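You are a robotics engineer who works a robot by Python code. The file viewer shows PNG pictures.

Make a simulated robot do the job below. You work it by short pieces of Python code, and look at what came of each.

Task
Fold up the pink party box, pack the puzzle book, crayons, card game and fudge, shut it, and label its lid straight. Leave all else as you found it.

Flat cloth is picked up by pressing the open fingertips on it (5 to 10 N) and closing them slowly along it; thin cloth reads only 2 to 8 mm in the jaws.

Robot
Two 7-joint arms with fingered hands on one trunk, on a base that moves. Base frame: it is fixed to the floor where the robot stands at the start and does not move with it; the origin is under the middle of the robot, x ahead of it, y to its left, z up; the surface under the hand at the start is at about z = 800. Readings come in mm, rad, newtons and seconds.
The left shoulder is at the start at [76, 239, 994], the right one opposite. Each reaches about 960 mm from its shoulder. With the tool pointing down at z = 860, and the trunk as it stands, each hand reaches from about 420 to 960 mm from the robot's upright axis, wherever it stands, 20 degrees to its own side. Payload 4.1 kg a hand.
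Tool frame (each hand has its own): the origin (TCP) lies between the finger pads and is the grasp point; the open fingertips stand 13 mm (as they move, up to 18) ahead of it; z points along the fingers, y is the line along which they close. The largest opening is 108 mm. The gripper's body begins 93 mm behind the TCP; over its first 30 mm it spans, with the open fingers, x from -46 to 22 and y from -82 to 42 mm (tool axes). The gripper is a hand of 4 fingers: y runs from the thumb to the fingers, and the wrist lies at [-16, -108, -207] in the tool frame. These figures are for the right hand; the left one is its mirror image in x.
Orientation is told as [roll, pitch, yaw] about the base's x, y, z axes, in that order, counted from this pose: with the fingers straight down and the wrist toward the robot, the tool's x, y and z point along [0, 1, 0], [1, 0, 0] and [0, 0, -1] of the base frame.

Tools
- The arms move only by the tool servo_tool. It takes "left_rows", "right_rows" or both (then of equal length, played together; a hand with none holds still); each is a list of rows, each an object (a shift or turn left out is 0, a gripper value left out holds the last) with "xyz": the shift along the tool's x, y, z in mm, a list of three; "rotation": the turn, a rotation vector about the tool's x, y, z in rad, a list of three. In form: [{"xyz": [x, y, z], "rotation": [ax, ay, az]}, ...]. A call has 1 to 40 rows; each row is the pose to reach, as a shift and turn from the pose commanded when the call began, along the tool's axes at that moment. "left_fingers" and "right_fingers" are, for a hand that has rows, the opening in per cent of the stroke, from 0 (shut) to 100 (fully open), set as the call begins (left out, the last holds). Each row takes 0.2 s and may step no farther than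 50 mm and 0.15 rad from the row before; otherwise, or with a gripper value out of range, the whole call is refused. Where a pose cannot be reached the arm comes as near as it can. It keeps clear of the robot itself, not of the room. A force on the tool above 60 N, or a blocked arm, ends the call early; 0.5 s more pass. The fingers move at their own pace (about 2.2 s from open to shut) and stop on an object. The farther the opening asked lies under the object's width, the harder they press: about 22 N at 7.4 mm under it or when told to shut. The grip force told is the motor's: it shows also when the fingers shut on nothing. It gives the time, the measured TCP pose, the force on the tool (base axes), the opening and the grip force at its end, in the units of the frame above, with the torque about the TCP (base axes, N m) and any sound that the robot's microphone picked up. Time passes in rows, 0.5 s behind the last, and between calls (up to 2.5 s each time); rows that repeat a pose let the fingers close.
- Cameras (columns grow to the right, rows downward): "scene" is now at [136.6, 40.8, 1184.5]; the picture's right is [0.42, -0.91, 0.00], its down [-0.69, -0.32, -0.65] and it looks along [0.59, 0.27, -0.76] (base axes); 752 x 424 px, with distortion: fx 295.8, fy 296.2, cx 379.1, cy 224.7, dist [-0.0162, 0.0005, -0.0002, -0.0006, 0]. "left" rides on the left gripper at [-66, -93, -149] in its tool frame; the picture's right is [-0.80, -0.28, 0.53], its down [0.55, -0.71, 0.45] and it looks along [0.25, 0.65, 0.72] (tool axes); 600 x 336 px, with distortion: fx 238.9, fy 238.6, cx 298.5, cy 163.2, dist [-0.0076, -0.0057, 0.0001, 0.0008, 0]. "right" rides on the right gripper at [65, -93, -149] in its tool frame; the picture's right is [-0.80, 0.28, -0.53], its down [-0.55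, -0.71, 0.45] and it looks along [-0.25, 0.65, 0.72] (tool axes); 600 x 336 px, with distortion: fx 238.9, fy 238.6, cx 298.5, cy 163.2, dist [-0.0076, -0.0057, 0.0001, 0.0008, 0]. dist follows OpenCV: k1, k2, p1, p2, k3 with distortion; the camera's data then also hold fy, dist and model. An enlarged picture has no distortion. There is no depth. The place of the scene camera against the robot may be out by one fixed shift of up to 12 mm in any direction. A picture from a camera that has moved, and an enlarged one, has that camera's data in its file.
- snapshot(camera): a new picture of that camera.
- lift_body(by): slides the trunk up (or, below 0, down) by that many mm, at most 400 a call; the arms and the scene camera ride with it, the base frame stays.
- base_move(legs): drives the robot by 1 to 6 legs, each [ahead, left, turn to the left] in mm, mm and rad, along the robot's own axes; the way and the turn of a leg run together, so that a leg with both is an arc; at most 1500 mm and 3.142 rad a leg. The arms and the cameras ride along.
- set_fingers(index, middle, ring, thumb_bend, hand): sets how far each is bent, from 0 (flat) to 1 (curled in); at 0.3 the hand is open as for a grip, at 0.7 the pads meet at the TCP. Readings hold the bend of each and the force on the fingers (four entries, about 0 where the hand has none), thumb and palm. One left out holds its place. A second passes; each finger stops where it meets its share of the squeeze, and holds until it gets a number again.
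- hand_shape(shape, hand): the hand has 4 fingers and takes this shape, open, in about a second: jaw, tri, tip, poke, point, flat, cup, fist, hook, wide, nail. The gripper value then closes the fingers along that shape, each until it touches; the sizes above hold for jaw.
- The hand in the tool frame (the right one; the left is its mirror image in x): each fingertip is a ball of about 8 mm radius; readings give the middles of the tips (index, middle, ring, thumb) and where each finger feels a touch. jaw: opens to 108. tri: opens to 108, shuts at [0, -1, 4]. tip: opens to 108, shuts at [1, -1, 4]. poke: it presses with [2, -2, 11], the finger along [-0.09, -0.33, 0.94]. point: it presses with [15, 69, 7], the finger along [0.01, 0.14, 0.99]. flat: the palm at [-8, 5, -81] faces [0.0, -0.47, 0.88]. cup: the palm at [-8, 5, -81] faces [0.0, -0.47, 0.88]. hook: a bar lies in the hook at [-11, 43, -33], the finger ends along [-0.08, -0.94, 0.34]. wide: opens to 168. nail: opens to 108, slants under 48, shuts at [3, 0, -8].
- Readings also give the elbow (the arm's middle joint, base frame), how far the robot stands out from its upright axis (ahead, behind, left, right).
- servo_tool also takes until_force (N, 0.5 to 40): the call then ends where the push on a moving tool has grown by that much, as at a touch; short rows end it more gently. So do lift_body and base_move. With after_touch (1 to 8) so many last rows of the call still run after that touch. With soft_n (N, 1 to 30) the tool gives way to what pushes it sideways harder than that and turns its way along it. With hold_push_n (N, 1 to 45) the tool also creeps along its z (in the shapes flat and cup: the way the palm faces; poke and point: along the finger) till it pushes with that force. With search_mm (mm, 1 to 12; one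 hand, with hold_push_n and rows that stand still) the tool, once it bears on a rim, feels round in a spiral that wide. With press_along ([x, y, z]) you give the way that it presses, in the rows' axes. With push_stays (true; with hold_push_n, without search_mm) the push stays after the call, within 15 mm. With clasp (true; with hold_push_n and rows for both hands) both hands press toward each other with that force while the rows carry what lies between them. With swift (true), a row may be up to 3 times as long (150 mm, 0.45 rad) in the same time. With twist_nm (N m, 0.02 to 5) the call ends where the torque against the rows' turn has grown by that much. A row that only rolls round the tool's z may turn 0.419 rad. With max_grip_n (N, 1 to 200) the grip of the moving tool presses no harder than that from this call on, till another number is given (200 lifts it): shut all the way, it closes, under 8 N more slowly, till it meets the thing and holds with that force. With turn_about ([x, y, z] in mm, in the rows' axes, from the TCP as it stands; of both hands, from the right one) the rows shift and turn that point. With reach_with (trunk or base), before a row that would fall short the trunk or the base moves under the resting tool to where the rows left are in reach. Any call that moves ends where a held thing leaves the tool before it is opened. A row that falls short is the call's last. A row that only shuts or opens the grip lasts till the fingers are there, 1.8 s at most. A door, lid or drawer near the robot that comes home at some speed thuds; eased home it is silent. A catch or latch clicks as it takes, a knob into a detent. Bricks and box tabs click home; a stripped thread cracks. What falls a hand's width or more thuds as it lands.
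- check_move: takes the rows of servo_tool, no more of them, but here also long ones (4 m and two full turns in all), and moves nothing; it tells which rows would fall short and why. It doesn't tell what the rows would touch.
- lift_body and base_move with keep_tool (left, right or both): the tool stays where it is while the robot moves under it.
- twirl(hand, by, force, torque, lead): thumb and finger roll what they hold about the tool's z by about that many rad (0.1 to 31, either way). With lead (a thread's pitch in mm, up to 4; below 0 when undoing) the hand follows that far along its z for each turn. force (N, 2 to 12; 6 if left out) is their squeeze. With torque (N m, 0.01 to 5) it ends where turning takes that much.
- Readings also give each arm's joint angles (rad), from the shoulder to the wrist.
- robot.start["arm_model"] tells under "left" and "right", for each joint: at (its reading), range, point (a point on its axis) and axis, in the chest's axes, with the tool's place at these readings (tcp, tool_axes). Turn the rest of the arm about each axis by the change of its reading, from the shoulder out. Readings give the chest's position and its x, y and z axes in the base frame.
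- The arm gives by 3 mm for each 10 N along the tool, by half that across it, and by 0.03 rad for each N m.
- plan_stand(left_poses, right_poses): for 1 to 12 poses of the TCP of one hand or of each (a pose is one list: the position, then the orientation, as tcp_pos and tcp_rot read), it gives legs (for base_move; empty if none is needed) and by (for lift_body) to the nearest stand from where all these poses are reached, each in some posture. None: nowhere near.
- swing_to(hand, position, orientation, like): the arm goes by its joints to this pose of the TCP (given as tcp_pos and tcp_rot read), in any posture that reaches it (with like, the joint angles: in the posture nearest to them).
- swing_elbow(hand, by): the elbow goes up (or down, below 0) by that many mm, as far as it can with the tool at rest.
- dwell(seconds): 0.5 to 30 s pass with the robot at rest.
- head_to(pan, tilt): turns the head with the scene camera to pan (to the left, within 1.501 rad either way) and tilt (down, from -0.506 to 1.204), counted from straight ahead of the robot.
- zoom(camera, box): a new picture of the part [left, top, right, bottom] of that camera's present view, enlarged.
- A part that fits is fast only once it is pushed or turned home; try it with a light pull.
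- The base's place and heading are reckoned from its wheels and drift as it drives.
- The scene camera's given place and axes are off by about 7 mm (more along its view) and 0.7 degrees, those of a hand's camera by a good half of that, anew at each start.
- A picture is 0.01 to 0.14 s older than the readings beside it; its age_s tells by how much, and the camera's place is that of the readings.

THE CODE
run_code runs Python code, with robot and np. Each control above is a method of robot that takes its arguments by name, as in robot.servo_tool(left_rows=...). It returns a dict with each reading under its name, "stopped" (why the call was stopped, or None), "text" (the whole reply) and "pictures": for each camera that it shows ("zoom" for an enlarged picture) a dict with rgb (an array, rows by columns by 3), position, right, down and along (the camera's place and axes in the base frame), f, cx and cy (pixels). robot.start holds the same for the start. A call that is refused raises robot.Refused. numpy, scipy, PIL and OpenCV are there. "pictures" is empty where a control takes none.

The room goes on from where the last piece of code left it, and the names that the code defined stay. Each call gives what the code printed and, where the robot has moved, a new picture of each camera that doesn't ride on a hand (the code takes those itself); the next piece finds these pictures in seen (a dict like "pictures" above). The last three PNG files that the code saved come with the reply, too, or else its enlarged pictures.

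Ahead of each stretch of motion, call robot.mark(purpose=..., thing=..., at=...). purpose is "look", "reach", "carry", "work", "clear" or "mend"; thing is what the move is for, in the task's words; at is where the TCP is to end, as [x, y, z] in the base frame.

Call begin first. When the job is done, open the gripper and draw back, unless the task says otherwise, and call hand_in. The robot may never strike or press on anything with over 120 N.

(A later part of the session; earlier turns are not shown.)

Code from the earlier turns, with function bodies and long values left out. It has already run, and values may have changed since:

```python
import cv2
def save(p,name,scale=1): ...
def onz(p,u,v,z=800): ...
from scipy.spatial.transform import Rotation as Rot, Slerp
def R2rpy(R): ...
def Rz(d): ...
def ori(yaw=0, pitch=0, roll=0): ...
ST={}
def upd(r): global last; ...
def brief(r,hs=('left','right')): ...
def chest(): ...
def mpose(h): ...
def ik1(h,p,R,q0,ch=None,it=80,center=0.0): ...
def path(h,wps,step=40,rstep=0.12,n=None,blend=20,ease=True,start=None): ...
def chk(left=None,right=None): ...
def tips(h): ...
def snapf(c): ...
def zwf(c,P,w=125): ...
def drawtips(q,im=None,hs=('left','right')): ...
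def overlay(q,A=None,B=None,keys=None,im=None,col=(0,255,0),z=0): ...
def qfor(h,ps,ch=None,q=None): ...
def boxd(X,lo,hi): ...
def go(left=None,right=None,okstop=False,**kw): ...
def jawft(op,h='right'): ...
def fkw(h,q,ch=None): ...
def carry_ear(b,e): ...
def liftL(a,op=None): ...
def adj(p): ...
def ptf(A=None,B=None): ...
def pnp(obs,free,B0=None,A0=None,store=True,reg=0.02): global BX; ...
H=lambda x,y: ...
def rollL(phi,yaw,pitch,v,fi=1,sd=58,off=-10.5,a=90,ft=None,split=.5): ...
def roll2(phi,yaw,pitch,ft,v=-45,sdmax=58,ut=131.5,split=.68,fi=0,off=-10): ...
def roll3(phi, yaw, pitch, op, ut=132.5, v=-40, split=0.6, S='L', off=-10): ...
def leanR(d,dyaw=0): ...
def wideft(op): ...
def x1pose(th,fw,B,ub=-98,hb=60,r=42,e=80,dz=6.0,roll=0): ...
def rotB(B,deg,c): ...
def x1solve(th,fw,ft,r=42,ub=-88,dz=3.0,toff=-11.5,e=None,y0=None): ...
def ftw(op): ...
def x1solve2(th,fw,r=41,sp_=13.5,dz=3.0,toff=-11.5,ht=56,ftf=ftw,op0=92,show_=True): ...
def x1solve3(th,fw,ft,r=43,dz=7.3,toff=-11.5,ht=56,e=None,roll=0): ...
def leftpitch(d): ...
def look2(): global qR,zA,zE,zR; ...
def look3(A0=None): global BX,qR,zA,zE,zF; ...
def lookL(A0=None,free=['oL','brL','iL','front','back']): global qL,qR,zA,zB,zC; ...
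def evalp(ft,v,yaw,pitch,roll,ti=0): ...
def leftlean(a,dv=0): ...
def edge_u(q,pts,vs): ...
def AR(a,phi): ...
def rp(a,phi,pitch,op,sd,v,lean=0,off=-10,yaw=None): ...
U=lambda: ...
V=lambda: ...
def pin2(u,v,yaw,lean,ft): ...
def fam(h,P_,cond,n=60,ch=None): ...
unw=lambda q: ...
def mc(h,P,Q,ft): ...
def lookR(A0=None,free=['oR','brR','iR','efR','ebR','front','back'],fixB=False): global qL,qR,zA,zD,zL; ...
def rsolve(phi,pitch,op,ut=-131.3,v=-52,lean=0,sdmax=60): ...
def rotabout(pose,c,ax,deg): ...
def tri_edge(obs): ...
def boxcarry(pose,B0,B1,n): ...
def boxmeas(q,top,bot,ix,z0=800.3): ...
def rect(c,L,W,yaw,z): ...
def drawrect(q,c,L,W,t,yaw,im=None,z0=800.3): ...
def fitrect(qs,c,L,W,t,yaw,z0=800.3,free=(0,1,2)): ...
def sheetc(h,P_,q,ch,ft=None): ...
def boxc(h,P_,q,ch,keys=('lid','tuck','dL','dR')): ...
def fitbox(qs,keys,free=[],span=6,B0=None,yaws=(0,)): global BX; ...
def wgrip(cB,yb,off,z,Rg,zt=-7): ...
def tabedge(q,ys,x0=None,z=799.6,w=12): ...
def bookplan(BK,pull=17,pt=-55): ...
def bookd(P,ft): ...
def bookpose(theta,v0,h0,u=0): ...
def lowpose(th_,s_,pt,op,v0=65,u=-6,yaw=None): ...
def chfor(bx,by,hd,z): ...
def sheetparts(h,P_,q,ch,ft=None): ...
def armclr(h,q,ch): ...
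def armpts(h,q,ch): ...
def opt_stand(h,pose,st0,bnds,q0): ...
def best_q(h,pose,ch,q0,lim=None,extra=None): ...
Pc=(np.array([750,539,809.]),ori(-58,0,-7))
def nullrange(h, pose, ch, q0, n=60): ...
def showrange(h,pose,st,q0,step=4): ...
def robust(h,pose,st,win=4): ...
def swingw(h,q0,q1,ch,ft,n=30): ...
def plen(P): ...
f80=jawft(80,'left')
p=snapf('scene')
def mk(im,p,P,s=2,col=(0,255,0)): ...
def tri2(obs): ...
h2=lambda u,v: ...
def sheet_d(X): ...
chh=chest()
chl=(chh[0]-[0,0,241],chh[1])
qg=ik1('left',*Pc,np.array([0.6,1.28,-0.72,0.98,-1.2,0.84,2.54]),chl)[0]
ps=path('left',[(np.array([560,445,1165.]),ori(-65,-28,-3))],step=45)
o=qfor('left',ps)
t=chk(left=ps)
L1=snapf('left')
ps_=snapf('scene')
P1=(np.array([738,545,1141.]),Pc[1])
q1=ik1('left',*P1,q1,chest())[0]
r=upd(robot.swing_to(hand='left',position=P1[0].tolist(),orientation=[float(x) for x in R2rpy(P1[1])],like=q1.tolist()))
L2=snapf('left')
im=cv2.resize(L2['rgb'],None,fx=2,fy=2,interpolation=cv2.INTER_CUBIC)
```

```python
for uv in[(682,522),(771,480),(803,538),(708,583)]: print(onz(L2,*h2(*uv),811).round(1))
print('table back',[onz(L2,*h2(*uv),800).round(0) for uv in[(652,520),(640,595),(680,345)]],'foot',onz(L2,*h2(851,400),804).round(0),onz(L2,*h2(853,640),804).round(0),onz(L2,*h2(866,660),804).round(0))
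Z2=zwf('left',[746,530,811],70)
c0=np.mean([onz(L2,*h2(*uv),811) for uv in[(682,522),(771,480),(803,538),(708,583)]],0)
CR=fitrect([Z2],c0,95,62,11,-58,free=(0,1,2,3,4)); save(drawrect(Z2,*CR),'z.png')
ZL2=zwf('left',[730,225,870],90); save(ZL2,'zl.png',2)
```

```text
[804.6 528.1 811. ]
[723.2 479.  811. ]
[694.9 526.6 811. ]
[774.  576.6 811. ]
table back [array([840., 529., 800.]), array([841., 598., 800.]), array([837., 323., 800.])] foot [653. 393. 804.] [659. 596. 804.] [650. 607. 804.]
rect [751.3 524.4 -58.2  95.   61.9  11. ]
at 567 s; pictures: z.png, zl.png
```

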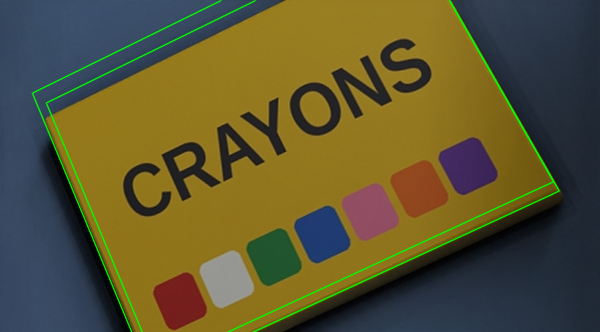

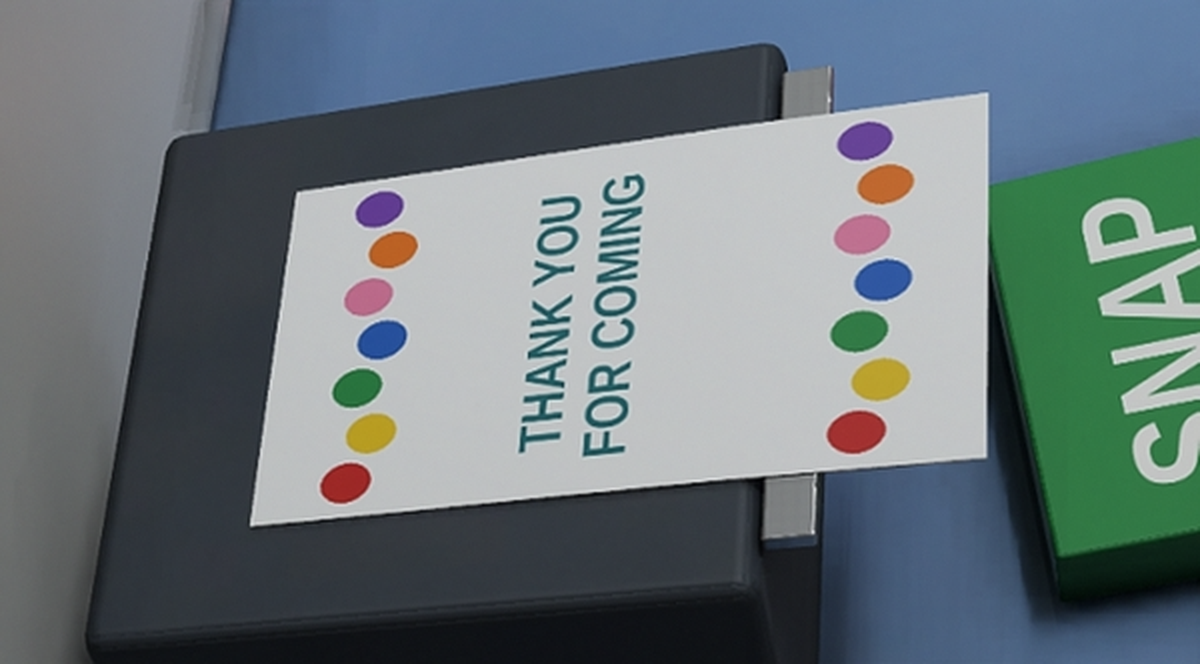

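```python
ZA=zwf('left',[749,528,811],110)
qn=np.array(ST['left_joint angles']); c,cR=chest(); pm=mpose('left')
cl=[sheetparts('left',(pm[0]-[0,0,d],pm[1]),qn,(c-[0,0,d],cR))[:2] for d in range(0,250,20)]
for k in cl: print([a[:2] for a in k])
print('right hand',mpose('right')[0])
if min(k[0][0] for k in cl)>8:
    robot.mark(purpose='reach',thing='crayons',at=[738,545,901])
    r=upd(robot.lift_body(by=-241)); brief(r); print(ST['left_joint angles'],ST['chest position'])
    L3=snapf('left'); save(L3,'l.png',2)
```

```text
[(39.0, 'palm'), (40.0, 'ring')]
[(39.0, 'palm'), (40.0, 'ring')]
[(39.0, 'palm'), (40.0, 'ring')]
[(39.0, 'palm'), (40.0, 'ring')]
[(39.0, 'palm'), (40.0, 'ring')]
[(39.0, 'palm'), (40.0, 'ring')]
[(39.0, 'palm'), (40.0, 'ring')]
[(39.0, 'palm'), (40.0, 'ring')]
[(39.0, 'palm'), (40.0, 'ring')]
[(39.0, 'cam'), (39.0, 'palm')]
[(22.0, 'cam'), (39.0, 'palm')]
[(10.0, 'cam'), (39.0, 'palm')]
[(7.0, 'cam'), (39.0, 'palm')]
right hand [ -34.    52.8 1325.1]
at 567 s; pictures: 1307_zoom.png
```

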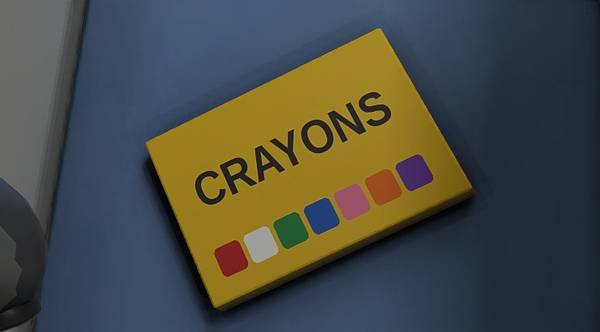

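```python
Pw=(np.array([757,528,1118.]),ori(-58.3,0,-7.5)); ps=path('left',[Pw],n=2)
o=qfor('left',ps); qn=o[-1][0]
cl=[sheetparts('left',(Pw[0]-[0,0,d],Pw[1]),qn,(c-[0,0,d],cR))[:3] for d in range(0,250,20)]
print(qn.round(2),min(k[0][0] for k in cl),[a[:2] for a in cl[-3]],[a[:2] for a in cl[-1]])
if min(k[0][0] for k in cl)>15:
    robot.mark(purpose='reach',thing='crayons',at=[757,528,877])
    go(left=ps,quiet=True); print(ST['left_joint angles'])
    qn=np.array(ST['left_joint angles']); c,cR=chest(); pm=mpose('left')
    m=min(sheetc('left',(pm[0]-[0,0,d],pm[1]),qn,(c-[0,0,d],cR)) for d in range(0,250,10)); print(m)
    if m>15:
        r=upd(robot.lift_body(by=-241)); brief(r); print(ST['left_joint angles'],ST['chest position'])
        L3=snapf('left'); save(L3,'l.png',2)
```

```text
[ 0.75  1.3  -0.75  0.98 -1.23  0.94  2.63] 19.0 [(19.0, 'palm'), (21.0, 'ring'), (23.0, 'ring_tip')] [(19.0, 'palm'), (21.0, 'ring'), (23.0, 'ring_tip')]
[0.75, 1.314, -0.754, 1.005, -1.232, 0.941, 2.634]
17.696617841559146
t=570.7 stopped=None
 left: p=[756.5 526.9 878.5] rpy=[ -7.3   0.  -58.4] F=[0.5, -0.8, 0.1] M=[-0.02, -0.02, -0.02] w=87.0 g=0.0 ff=[0.0, 0.0, 0.0, 0.1, 0.1, 0.0]
 right: p=[ -35.    53.7 1083.4] rpy=[ -0.1 -28.1   8.4] F=[0.1, -0.1, 0.2] M=[0.01, -0.01, 0.0] w=49.0 g=0.2 ff=[0.1, 0.0, 0.1, 0.0, 0.0, 0.0]
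[0.757, 1.319, -0.759, 1.009, -1.232, 0.939, 2.641] [-109.8, 645.2, 1128.0]
at 571 s; pictures: scene, l.png
```

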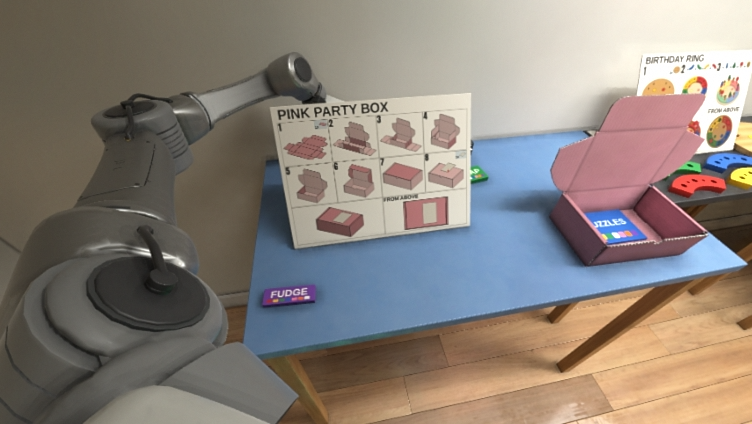

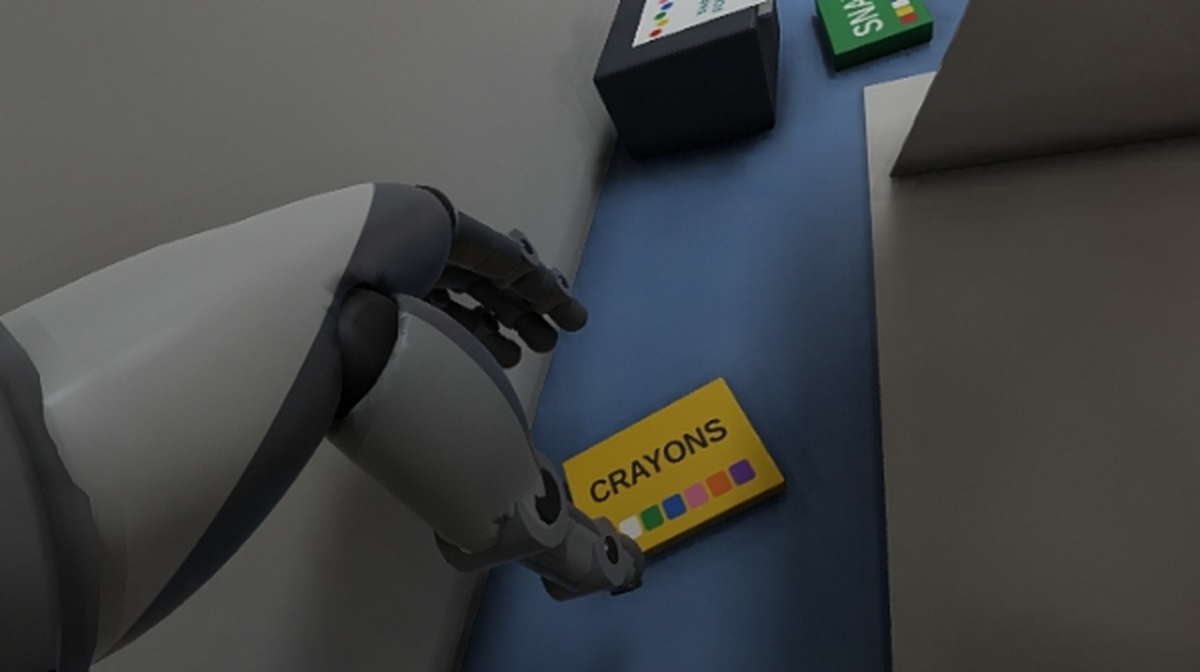

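```python
ZB=zwf('left',[749,528,811],150)
CR=fitrect([ZA,ZB],[749.2,527.6],94,56,12,-58.3,free=(0,1,2,3,4,5))
CRb=fitrect([ZB],CR[0],*CR[1:],free=(0,1,2))
save(drawrect(ZB,*CRb),'z.png',2); save(drawrect(ZA,*CR),'z2.png',2)
print(ST['left_fingertips'])
```

```text
rect [748.4 527.5 -58.   94.4  57.2  11.5]
rect [748.3 527.3 -58.1  94.4  57.2  11.5]
[[-9.4, 51.4, 4.0], [8.8, 52.8, 3.7], [27.3, 51.4, -0.2], [5.8, -52.6, 2.7]]
at 571 s; pictures: z.png, z2.png
```

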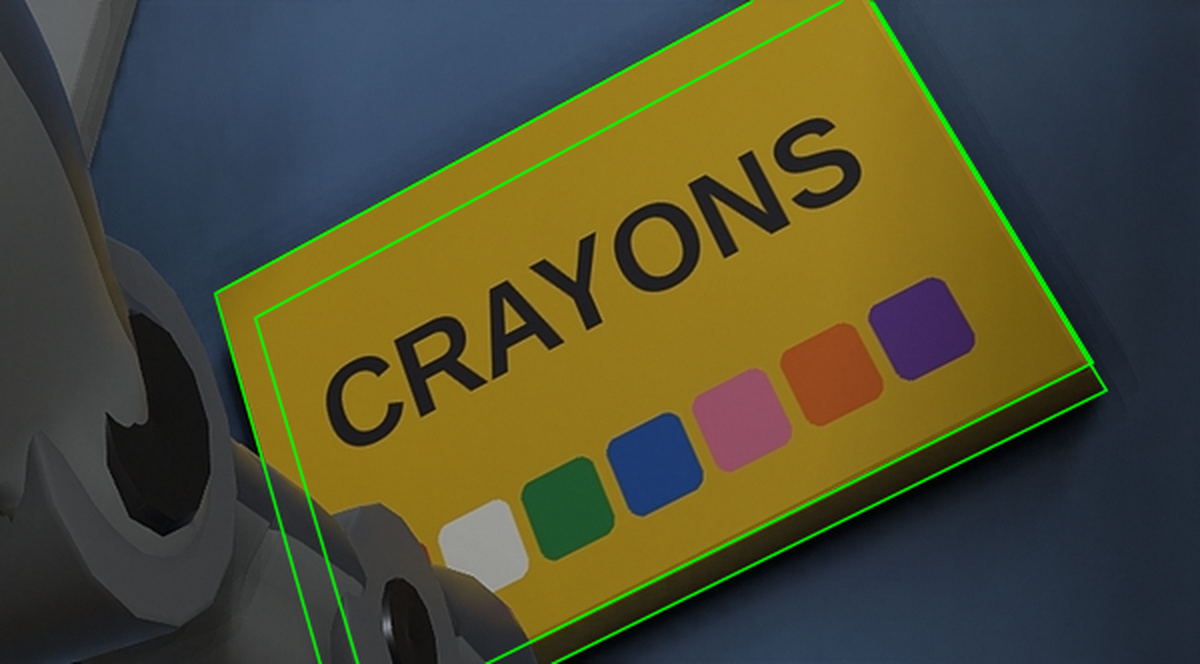

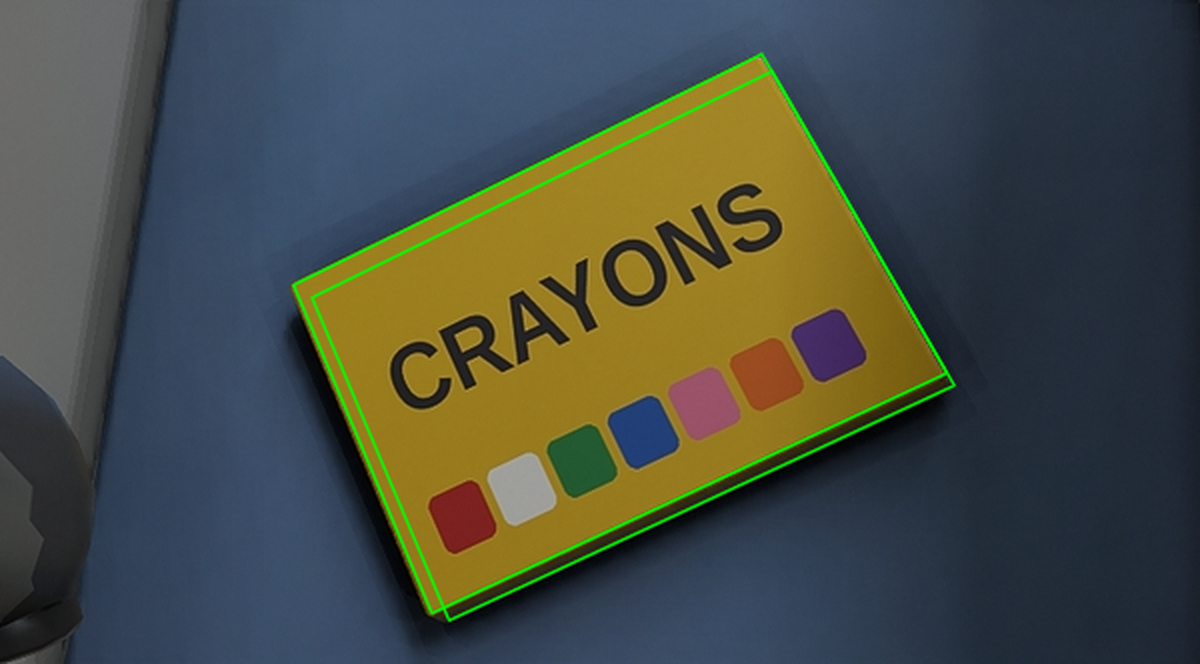

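```python
Rg=ori(-58,0,-7); G=np.r_[np.array([748.4,527.4])-6*Rg[:2,0],0]
ps=path('left',[(G+[0,0,850],Rg),(G+[0,0,824],Rg)],step=22)
o=qfor('left',ps+[(G+[0,0,812],Rg)]); print(o[-1][0].round(2),[a[:2] for a in sheetparts('left',(G+[0,0,812],Rg),o[-1][0],chest(),jawft(67,'left'))[:6]])
robot.mark(purpose='reach',thing='crayons',at=(G+[0,0,814]).round().tolist())
go(left=ps,lf=67); print(ST['left_joint angles'],ST['left_fingertips'])
print(tips('left').round(1))
Z=zwf('left',[749,528,811],170); im=drawrect(Z,*CR); save(drawtips(Z,'left',im) if False else im,'z.png',2)
```

```text
[ 0.67  1.26 -0.77  1.01 -1.25  0.83  2.62] [(4.0, 'cam'), (33.0, 'palm'), (35.0, 'ring'), (39.0, 'ring_tip'), (45.0, 'fore'), (45.0, 'wr')]
t=572.1 stopped=None
 left: p=[741.  525.1 820.9] rpy=[ -6.9   0.3 -58. ] F=[-0.3, -0.8, -0.1] M=[0.0, -0.03, 0.01] w=73.4 g=0.2 ff=[0.0, 0.0, 0.0, 0.0, 0.1, 0.1]
[0.675, 1.285, -0.773, 1.047, -1.25, 0.833, 2.648] [[-9.0, 43.5, 4.2], [10.1, 44.6, 3.8], [28.6, 45.1, -0.3], [5.0, -44.1, 3.1]]
[[756.  483.2 817.6]
 [772.7 492.4 815.6]
 [789.  501.9 817.5]
 [721.5 564.9 817.5]]
at 572 s; pictures: scene, z.png
```

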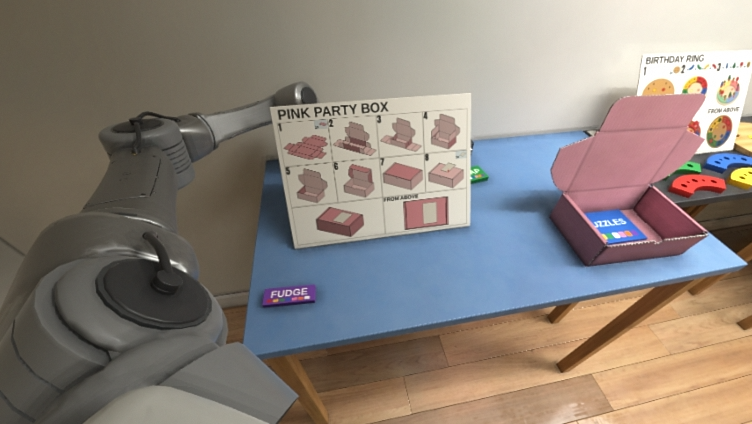

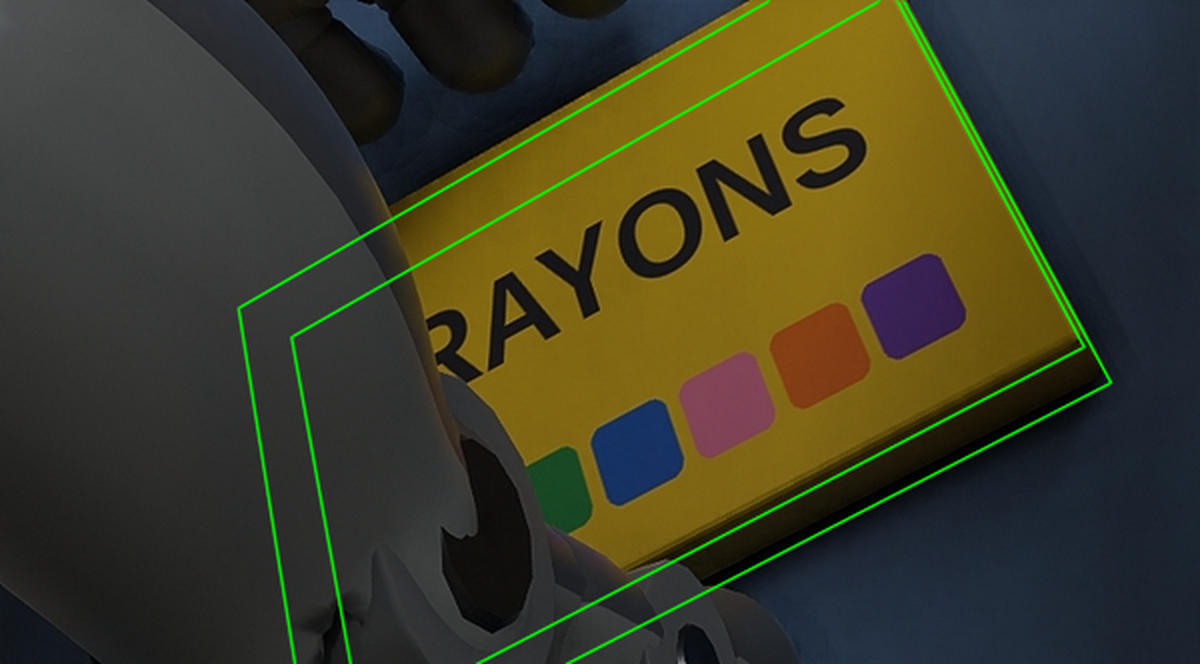

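```python
def wrow(h,d): return {'xyz':(mpose(h)[1].T@np.array(d,float)).round(2).tolist()}
def touchdown(h,depth=16,step=2.0,back=1.2,F=2,dxy=(0,0)):
    n=int(np.ceil(depth/step)); rows=[wrow(h,[dxy[0],dxy[1],-step*(i+1)]) for i in range(n)]
    kw={h+'_rows':rows+[wrow(h,[dxy[0],dxy[1],-step*n+back])]}
    r=upd(robot.servo_tool(until_force=F,after_touch=1,**kw)); brief(r,(h,)); print(tips(h).round(1)); return r
r=touchdown('left',depth=14,step=1.75,back=1.5); print(r['text'][:400])
```

```text
t=574.4 stopped=None
 left: p=[742.5 525.2 816.4] rpy=[ -6.9   0.2 -57.9] F=[0.6, -0.3, 0.5] M=[-0.02, 0.0, 0.04] w=73.5 g=0.0 ff=[0.1, 0.0, 0.0, 0.0, 0.0, 0.0]
  >a touch in row 6; it went on from row 9
[[757.6 483.3 813.1]
 [774.3 492.5 811.2]
 [790.5 502.1 813.1]
 [723.  565.  812.9]]
time: 574.4
left_tcp_pos: [742.5, 525.2, 816.4]
left_tcp_rot: [-0.12, 0.004, -1.011]
left_contact_force: [0.6, -0.3, 0.5]
left_moment: [-0.02, 0.0, 0.04]
left_width: 73.5
left_finger_force: 0.0
left_shape: jaw
left_bend: [0.43, 0.43, 0.43, 0.43]
left_finger forces: [0.1, 0.0, 0.0, 0.0, 0.0, 0.0]
left_fingertips: [[-9.0, 43.5, 4.2], [10.1, 44.6, 3.8], [28.6, 45.1, -0.3], [5.0, -44.1, 3.1]]
left_joi
at 574 s; pictures: scene
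```

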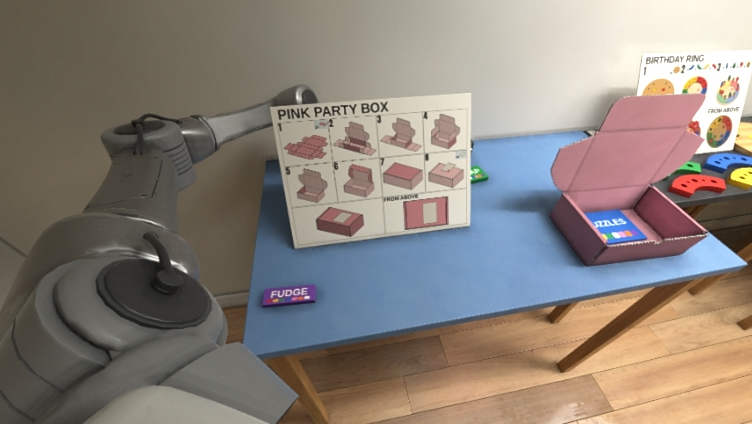

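```python
robot.mark(purpose='reach',thing='crayons',at=[742,525,815])
r=upd(robot.servo_tool(left_rows=[wrow('left',[0,0,-1.0])]*5,left_fingers=0,max_grip_n=12)); brief(r,('left',)); print(tips('left').round(1),ST['left_fingertips'])
print([l for l in r['text'].split('\n') if 'touch' in l or 'feel' in l])
Z=zwf('left',[749,528,811],190); save(drawtips(Z,drawrect(Z,*CR),('left',)),'z.png',2)
```

```text
t=575.9 stopped=None
 left: p=[743.1 525.  814.6] rpy=[ -6.8   0.2 -58. ] F=[0.0, 0.4, -0.2] M=[-0.02, 0.0, -0.01] w=53.3 g=11.9 ff=[5.3, 2.8, 2.3, 0.1, 10.3, 0.1]
  >left_mean force: [0.09, 0.04, 0.27]
  >left_touch: [[-7.7, 28.1, 4.5], [9.1, 27.5, 3.9], [27.5, 26.8, -0.1], [3.6, -30.7, 3.1]]
  >right_mean force: [-0.08, -0.1, -0.02]
[[753.3 492.8 811.7]
 [768.9 502.5 809.3]
 [784.8 511.5 811.4]
 [726.4 557.2 811.2]] [[-8.0, 32.7, 3.8], [10.5, 32.8, 4.0], [28.4, 33.6, -0.3], [3.3, -36.2, 3.1]]
['left_touch: [[-7.7, 28.1, 4.5], [9.1, 27.5, 3.9], [27.5, 26.8, -0.1], [3.6, -30.7, 3.1]]']
at 576 s; pictures: scene, z.png
```

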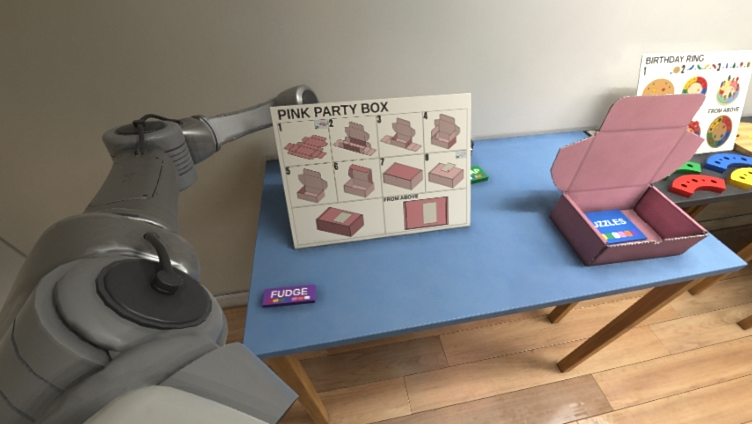

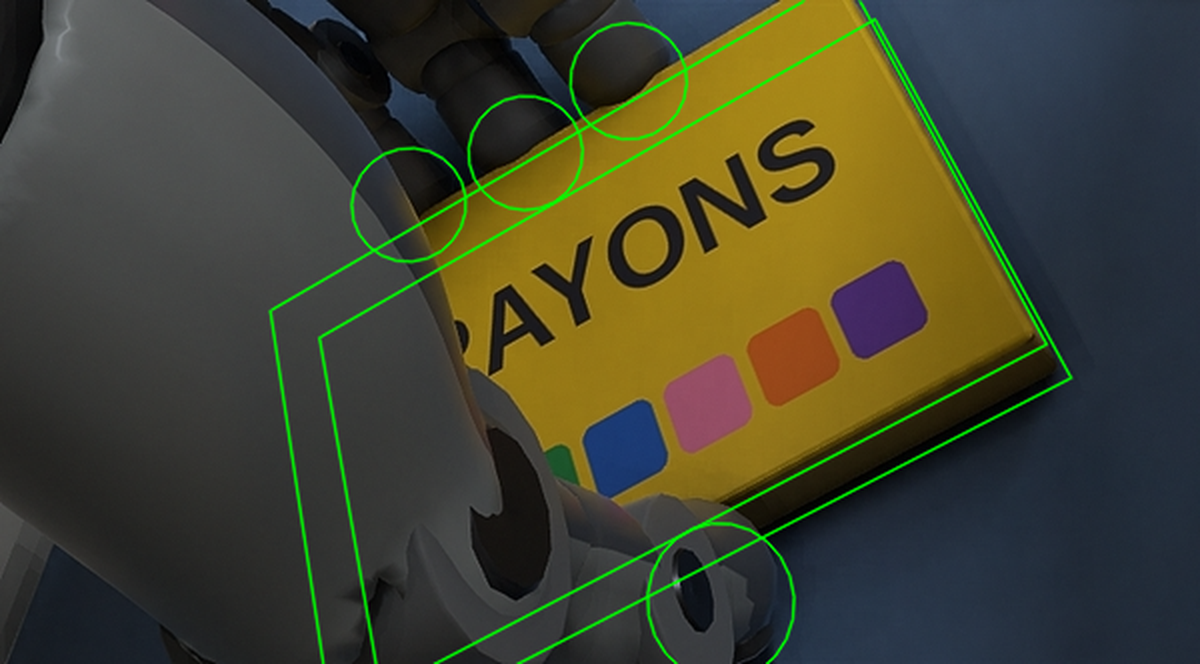

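```python
robot.mark(purpose='carry',thing='crayons',at=[757,528,1118])
pm=mpose('left'); ps=[(pm[0]+[0,0,4],pm[1]),(pm[0]+[1,0,12],pm[1]),(pm[0]+[5,1,28],pm[1]),(pm[0]+[10,2,48],pm[1]),(np.array([757,528,877.]),pm[1])]
r=go(left=ps,minc=-22); print([l for l in r['text'].split('\n') if 'touch' in l],ST['left_joint angles'])
qn=np.array(ST['left_joint angles']); c,cR=chest(); pm=mpose('left')
print(min(sheetc('left',(pm[0]+[0,0,d],pm[1]),qn,(c+[0,0,d],cR)) for d in range(0,250,10)))
save(snapf('left'),'l.png',2)
```

```text
t=577.4 stopped=None
 left: p=[757.6 526.9 879.8] rpy=[ -6.9   0.2 -57.9] F=[0.5, 0.0, 0.4] M=[0.0, 0.01, 0.0] w=52.1 g=11.9 ff=[6.4, 3.6, 2.0, 0.0, 12.0, 0.0]
  >left_touch: [[-7.9, 27.1, 3.3], [9.5, 26.9, 3.6], [28.2, 27.2, -0.3], [3.4, -30.8, 2.8]]
['left_touch: [[-7.9, 27.1, 3.3], [9.5, 26.9, 3.6], [28.2, 27.2, -0.3], [3.4, -30.8, 2.8]]'] [0.766, 1.326, -0.775, 1.016, -1.241, 0.932, 2.656]
19.152973168923268
at 577 s; pictures: scene, l.png
```

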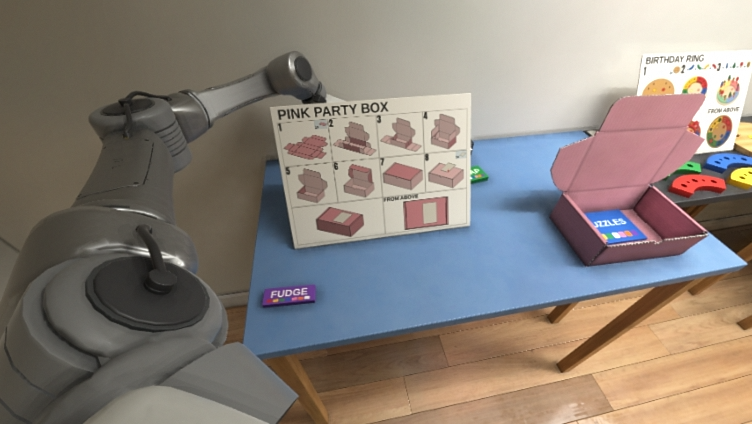

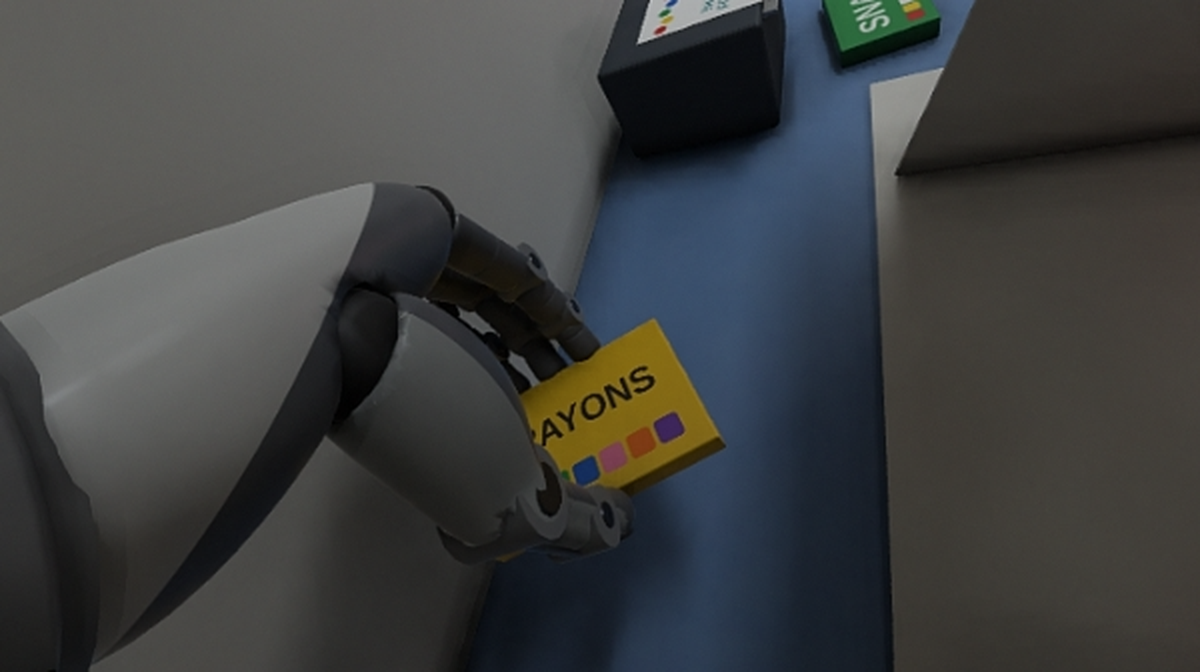

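```python
r=upd(robot.lift_body(by=243)); brief(r,('left',)); print(ST['chest position'])
qM=np.array([0.237,1.457,-0.565,2.168,0.314,-0.414,1.15]); PM=(np.array([560,445,1165.]),ori(-65,-28,-3))
qM=ik1('left',*PM,qM)[0]; qn=np.array(ST['left_joint angles'])
P,Q=swingw('left',qn,qM,chest(),None)
bx_,by_,hd_=ST['robot x, y, heading']; hd_=np.degrees(hd_)
STAND=(-170,45,0)
def rel2now(p,yaw,pitch,roll,st=STAND):
    rel=Rz(-st[2])@(np.array(p,float)-[st[0],st[1],0]); return (np.array([bx_,by_,0])+Rz(hd_)@rel,ori(yaw-st[2]+hd_,pitch,roll))
Pt=rel2now([325,-10,990],-3.3,0,-7); print(Pt[0])
ps=path('left',[(np.array([420,370,1130.]),ori(-58,-15,-5)),Pt],start=PM,step=45,blend=60); o=qfor('left',ps,q=qM)
print(len(ps),o[-1][0].round(2),max(k[1] for k in o),min(k[3] for k in o),min(sheetc('left',p_,k[0],chest()) for p_,k in zip(ps,o)))
```

```text
t=580.9 stopped=None
 left: p=[ 757.8  526.6 1122.8] rpy=[ -6.9   0.3 -58. ] F=[-0.5, 0.1, -0.5] M=[0.02, -0.03, -0.03] w=51.8 g=12.2 ff=[6.0, 3.9, 2.1, 0.1, 11.9, 0.0]
  >left_touch: [[-9.6, 27.9, 4.1], [8.9, 26.9, 4.7], [26.5, 27.3, -0.4], [3.8, -31.0, 3.4]]
[-109.5, 643.9, 1371.7]
dev 100.0 sink 0.0
   [ 754.  528. 1126.] z-axis [-0.1  -0.06 -0.99] [(23.0, 'palm'), (27.0, 'ring')]
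   [ 731.  488. 1146.] z-axis [-0.04 -0.2  -0.98] [(52.0, 'palm'), (55.0, 'fore')]
   [ 708.  456. 1168.] z-axis [ 0.01 -0.34 -0.94] [(79.0, 'fore'), (79.0, 'wr')]
   [ 686.  433. 1191.] z-axis [ 0.05 -0.46 -0.89] [(106.0, 'fore'), (106.0, 'wr')]
   [ 667.  418. 1211.] z-axis [ 0.08 -0.55 -0.83] [(118.0, 'thumb_tip'), (129.0, 'palm')]
   [ 652.  410. 1225.] z-axis [ 0.11 -0.61 -0.78] [(122.0, 'thumb_tip'), (136.0, 'fore')]
   [ 638.  408. 1230.] z-axis [ 0.15 -0.64 -0.75] [(121.0, 'thumb_tip'), (129.0, 'fore')]
   [ 623.  411. 1225.] z-axis [ 0.17 -0.63 -0.76] [(114.0, 'thumb_tip'), (130.0, 'fore')]
   [ 605.  420. 1209.] z-axis [ 0.18 -0.59 -0.79] [(99.0, 'thumb_tip'), (118.0, 'thumb')]
   [ 581.  433. 1185.] z-axis [ 0.17 -0.51 -0.84] [(82.0, 'thumb_tip'), (104.0, 'thumb')]
min 23.26333750187007
[190.68 248.75 990.  ]
13 [ 0.69  0.36 -1.25  2.08  0.14 -1.66  1.51] 0.0001547376814223697 0.07918442409312565 89.39636630213697
at 581 s; pictures: scene
```

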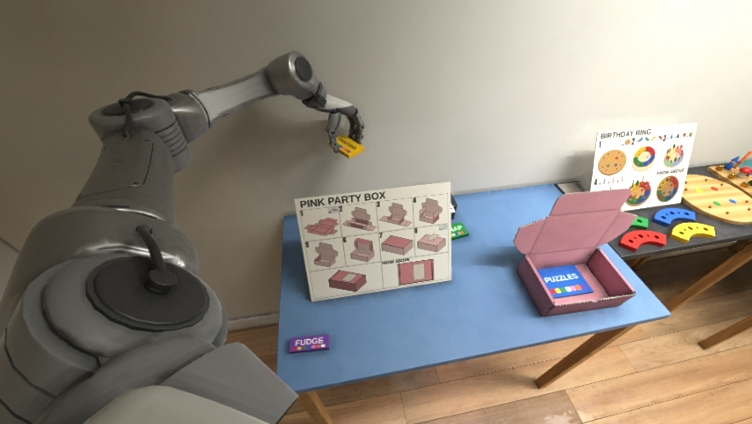

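```python
robot.mark(purpose='carry',thing='crayons',at=[325,-10,990])
r=upd(robot.swing_to(hand='left',position=PM[0].tolist(),orientation=[float(x) for x in R2rpy(PM[1])],like=qM.tolist())); brief(r,('left',)); print(ST['left_joint angles'])
assert r['stopped'] is None and ST['left_width']>45
ps=path('left',[(np.array([420,370,1130.]),ori(-58,-15,-5)),Pt],step=45,blend=60); o=qfor('left',ps)
assert min(sheetc('left',p_,k[0],chest()) for p_,k in zip(ps,o))>40
go(left=ps); print(ST['left_joint angles']); assert ST['left_width']>45
def arcleg(tx,ty,thd):
    bx,by,hd=ST['robot x, y, heading']; th=np.radians(thd)-hd; D=Rz(-np.degrees(hd))@np.array([tx-bx,ty-by,0]); v=Rz(-np.degrees(th)/2)@D/np.sinc(th/2/np.pi); return [float(v[0]),float(v[1]),float(th)]
leg=arcleg(*STAND); print(leg)
r=upd(robot.base_move(legs=[leg])); brief(r); print(ST['robot x, y, heading'],ST['chest position'])
r=upd(robot.head_to(pan=0.0,tilt=0.72))
p=snapf('scene'); save(overlay(p),'s.png',2)
```

```text
Traceback (most recent call last):
  File "code257", line 2, in <module>
    r=upd(robot.swing_to(hand='left',position=PM[0].tolist(),orientation=[float(x) for x in R2rpy(PM[1])],like=qM.tolist())); brief(r,('left',)); print(ST['left_joint angles'])
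          ~~~~~~~~~~~~~~^^^^^^^^^^^^^^^^^^^^^^^^^^^^^^^^^^^^^^^^^^^^^^^^^^^^^^^^^^^^^^^^^^^^^^^^^^^^^^^^^^^^^^^^^^^^^^^^^^^
Refused: it found no way there; nothing moved
at 581 s; pictures: scene
```

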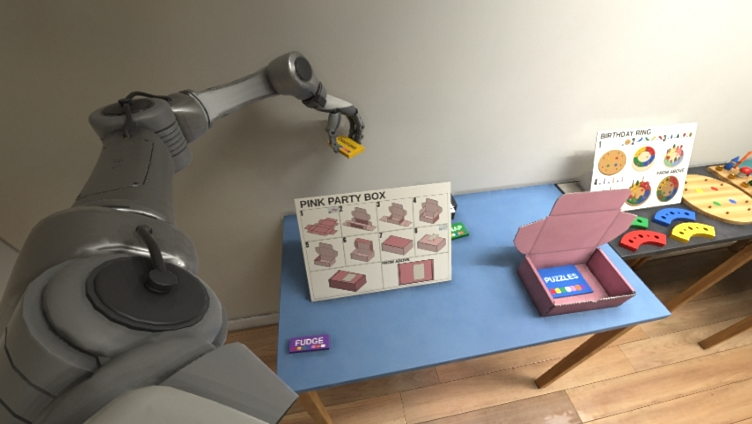

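```python
for wp in [[(np.array([680,450,1165.]),ori(-65,-25,-5)),(np.array([570,400,1160.]),ori(-65,-35,-3)),(np.array([420,340,1110.]),ori(-58,-20,-5)),Pt],
           [(np.array([680,450,1165.]),ori(-65,-32,-5)),(np.array([580,400,1160.]),ori(-65,-42,-3)),(np.array([420,340,1110.]),ori(-58,-22,-5)),Pt],
           [(np.array([680,470,1150.]),ori(-62,-15,-5)),(np.array([570,420,1150.]),ori(-60,-22,-3)),(np.array([420,340,1110.]),ori(-55,-12,-5)),Pt]]:
    ps=path('left',wp,step=40,rstep=0.1,blend=60); o=qfor('left',ps)
    print(len(ps),max(k[1] for k in o),min(k[3] for k in o),min(sheetc('left',p_,k[0],chest()) for p_,k in list(zip(ps,o))[1:]))
    for p_,k in list(zip(ps,o))[::2]: print('   ',p_[0].round(0),k[0].round(2),k[2].round(0),sheetc('left',p_,k[0],chest()).round(0))
    print('   end',o[-1][0].round(2))
```

```text
23 0.0013889811748518221 0.09946838979757944 47.5489743105436
    [ 747.  516. 1129.] [ 0.72  1.33 -0.74  1.08 -1.22  0.87  2.65] [ 479.  868. 1333.] 33.0
    [ 724.  493. 1141.] [ 0.63  1.36 -0.67  1.23 -1.19  0.72  2.65] [ 470.  890. 1330.] 62.0
    [ 698.  469. 1154.] [ 0.53  1.37 -0.6   1.37 -1.17  0.56  2.62] [ 462.  906. 1321.] 90.0
    [ 656.  441. 1162.] [ 0.45  1.38 -0.57  1.55 -1.22  0.36  2.67] [ 454.  921. 1315.] 70.0
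    [ 591.  410. 1159.] [ 0.96  1.56 -1.4   1.8  -1.11 -0.18  2.77] [ 467.  902. 1410.] 55.0
    [ 522.  381. 1144.] [ 1.24  1.49 -1.83  2.05 -0.58 -0.52  2.3 ] [ 481.  862. 1428.] 82.0
    [ 454.  353. 1121.] [ 1.37  1.33 -1.98  2.22 -0.26 -0.79  2.12] [ 497.  800. 1429.] 110.0
    [ 390.  328. 1094.] [ 1.41  1.14 -2.02  2.29 -0.07 -1.01  2.11] [ 502.  728. 1416.] 150.0
    [ 332.  305. 1064.] [ 1.42  0.95 -2.01  2.3   0.07 -1.17  2.16] [ 495.  659. 1393.] 184.0
    [ 281.  285. 1037.] [ 1.41  0.78 -1.98  2.27  0.2  -1.26  2.21] [ 477.  600. 1369.] 215.0
    [ 234.  266. 1013.] [ 1.4   0.63 -1.95  2.21  0.31 -1.32  2.25] [ 453.  553. 1347.] 243.0
    [191. 249. 990.] [ 1.38  0.5  -1.91  2.14  0.41 -1.35  2.27] [ 425.  515. 1325.] 248.0
   end [ 1.38  0.5  -1.91  2.14  0.41 -1.35  2.27]
24 0.0010322620765952297 0.16694184816015012 43.55298249694761
    [ 749.  518. 1128.] [ 0.72  1.33 -0.74  1.07 -1.22  0.87  2.64] [ 479.  868. 1332.] 31.0
    [ 730.  499. 1138.] [ 0.61  1.36 -0.66  1.21 -1.17  0.72  2.62] [ 469.  891. 1326.] 56.0
    [ 710.  480. 1149.] [ 0.5   1.36 -0.57  1.34 -1.13  0.56  2.57] [ 459.  909. 1314.] 80.0
    [ 685.  458. 1159.] [ 0.37  1.32 -0.46  1.46 -1.09  0.41  2.47] [ 447.  923. 1289.] 82.0
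    [ 631.  425. 1163.] [ 0.32  1.32 -0.49  1.65 -1.19  0.15  2.56] [ 440.  934. 1283.] 55.0
    [ 562.  394. 1153.] [ 0.69  1.48 -1.17  1.9  -0.94 -0.36  2.46] [ 465.  910. 1359.] 60.0
    [ 492.  367. 1132.] [ 0.97  1.41 -1.54  2.14 -0.41 -0.66  2.03] [ 484.  863. 1374.] 90.0
    [ 424.  341. 1109.] [ 1.1   1.25 -1.66  2.28 -0.11 -0.94  1.88] [ 499.  798. 1363.] 130.0
    [ 362.  317. 1079.] [ 1.14  1.06 -1.7   2.32  0.02 -1.16  1.89] [ 500.  730. 1334.] 168.0
    [ 307.  295. 1051.] [ 1.15  0.88 -1.71  2.29  0.13 -1.31  1.93] [ 488.  667. 1305.] 199.0
    [ 257.  275. 1025.] [ 1.15  0.72 -1.7   2.24  0.23 -1.41  1.98] [ 467.  615. 1279.] 188.0
    [ 212.  257. 1001.] [ 1.15  0.58 -1.69  2.17  0.31 -1.46  2.01] [ 440.  573. 1257.] 187.0
   end [ 1.15  0.51 -1.68  2.13  0.36 -1.48  2.03]
21 0.001220972126767977 0.0 50.14382652702013
    [ 739.  513. 1129.] [ 0.72  1.35 -0.74  1.12 -1.24  0.85  2.68] [ 478.  873. 1336.] 41.0
    [ 700.  486. 1141.] [ 0.62  1.4  -0.7   1.34 -1.25  0.67  2.76] [ 468.  899. 1340.] 85.0
    [ 652.  458. 1149.] [ 0.61  1.46 -0.75  1.55 -1.39  0.47  2.97] [ 462.  914. 1357.] 60.0
    [ 591.  429. 1149.] [ 1.82  1.48 -2.45  1.82 -0.97 -0.24  2.95] [ 467.  841. 1518.] 53.0
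    [ 525.  396. 1138.] [ 1.85  1.37 -2.53  2.05 -0.47 -0.51  2.53] [ 474.  800. 1526.] 69.0
    [ 459.  361. 1120.] [ 1.87  1.19 -2.54  2.19 -0.21 -0.7   2.46] [ 477.  731. 1533.] 101.0
    [ 394.  330. 1096.] [ 1.87  0.98 -2.5   2.25 -0.04 -0.86  2.52] [ 468.  651. 1530.] 145.0
    [ 335.  306. 1065.] [ 1.83  0.79 -2.44  2.27  0.09 -0.97  2.58] [ 451.  582. 1510.] 181.0
    [ 282.  285. 1038.] [ 1.8   0.63 -2.38  2.24  0.22 -1.05  2.63] [ 426.  526. 1486.] 214.0
    [ 234.  266. 1013.] [ 1.77  0.49 -2.32  2.2   0.33 -1.08  2.67] [ 398.  483. 1463.] 243.0
    [191. 249. 990.] [ 1.74  0.36 -2.27  2.13  0.43 -1.1   2.69] [ 369.  450. 1440.] 270.0
   end [ 1.74  0.36 -2.27  2.13  0.43 -1.1   2.69]
at 581 s; pictures: none, as the robot has not moved
```

```python
best=[]
for a,b,z in[(-32,-42,1160),(-38,-45,1175),(-38,-42,1195),(-40,-48,1180)]:
    wp=[(np.array([690,455,z]),ori(-66,a,-5)),(np.array([590,400,z+5]),ori(-68,b,-3)),(np.array([420,340,1120.]),ori(-60,-24,-5)),Pt]
    ps=path('left',wp,step=42,rstep=0.11,blend=60); o=qfor('left',ps)
    m=min(sheetc('left',p_,k[0],chest()) for p_,k in list(zip(ps,o))[3:]); dq=np.abs(np.diff([k[0] for k in o],axis=0)).max()
    print((a,b,z),len(ps),round(max(k[1] for k in o),3),round(min(k[3] for k in o),2),round(m),round(dq,2),o[-1][0].round(2),o[-1][2].round(0)); best.append(ps)
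t=chk(left=best[1])
```

```text
(-32, -42, 1160) 23 0.001 0.16 52 0.61 [ 1.17  0.51 -1.71  2.13  0.36 -1.46  2.06] [ 427.  550. 1256.]
(-38, -45, 1175) 24 0.001 0.16 61 0.57 [ 1.13  0.51 -1.67  2.13  0.35 -1.49  2.01] [ 425.  557. 1241.]
(-38, -42, 1195) 24 0.001 0.16 62 0.48 [ 1.21  0.51 -1.75  2.13  0.38 -1.44  2.1 ] [ 428.  544. 1269.]
(-40, -48, 1180) 25 0.002 0.16 59 0.44 [ 1.09  0.5  -1.63  2.12  0.34 -1.51  1.97] [ 422.  564. 1227.]
every row is in reach
left fingertips at the last pose, as now bent (base frame): [[204.0, 219.0, 987.0], [218.0, 229.0, 985.0], [233.0, 242.0, 987.0], [169.0, 280.0, 987.0]]
at 581 s; pictures: scene
```

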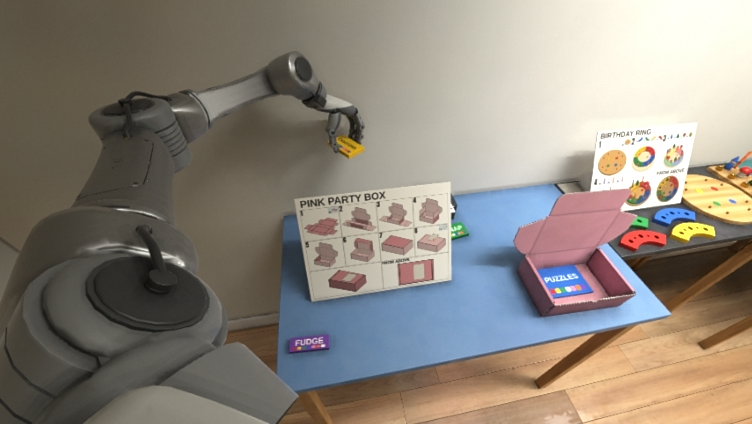

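```python
qn=np.array(ST['left_joint angles']); pm=mpose('left'); F0=fkw('left',qn)[:2]; dP=pm[0]-F0[0]; dR=pm[1]@F0[1].T
qE=np.array([0.7,0.40,-1.22,2.1,0.16,-1.66,1.52]); qE=ik1('left',*Pt,qE)[0]; print(qE.round(2))
from scipy.interpolate import CubicSpline
for qMid in [qM, ik1('left',np.array([540,420,1160.]),ori(-65,-33,-3),qM)[0]]:
    cs=CubicSpline([0,.48,1],[qn,qMid,qE],bc_type=((1,(qMid-qn)*1.2),(1,(qE-qMid)*0.8)))
    ps=[]
    for t in np.linspace(0,1,27)[1:]:
        F=fkw('left',cs(t))[:2]; ps.append((F[0]+dP,dR@F[1]))
    o=qfor('left',ps); X=np.array([pm[0]]+[p_[0] for p_ in ps])
    print('step',np.linalg.norm(np.diff(X,axis=0),axis=1).max().round(0),'rot',max(Rot.from_matrix(a[1].T@b[1]).magnitude() for a,b in zip([pm]+ps[:-1],ps)).round(3),'dq',np.abs(np.diff([k[0] for k in o],axis=0)).max().round(2),min(sheetc('left',p_,k[0],chest()) for p_,k in list(zip(ps,o))[3:]).round(0))
    for p_,k in list(zip(ps,o))[1::2]: print('   ',p_[0].round(0),p_[1][:,2].round(2),k[0].round(2))
    best.append(ps)
```

```text
[ 0.7   0.37 -1.25  2.08  0.14 -1.66  1.52]
Traceback (most recent call last):
  File "code260", line 10, in <module>
    print('step',np.linalg.norm(np.diff(X,axis=0),axis=1).max().round(0),'rot',max(Rot.from_matrix(a[1].T@b[1]).magnitude() for a,b in zip([pm]+ps[:-1],ps)).round(3),'dq',np.abs(np.diff([k[0] for k in o],axis=0)).max().round(2),min(sheetc('left',p_,k[0],chest()) for p_,k in list(zip(ps,o))[3:]).round(0))
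                                                                               ^^^^^^^^^^^^^^^^^^^^^^^^^^^^^^^^^^^^^^^^^^^^^^^^^^^^^^^^^^^^^^^^^^^^^^^^^^^^^^^^^^^
AttributeError: 'float' object has no attribute 'round'
at 581 s; pictures: none, as the robot has not moved
```

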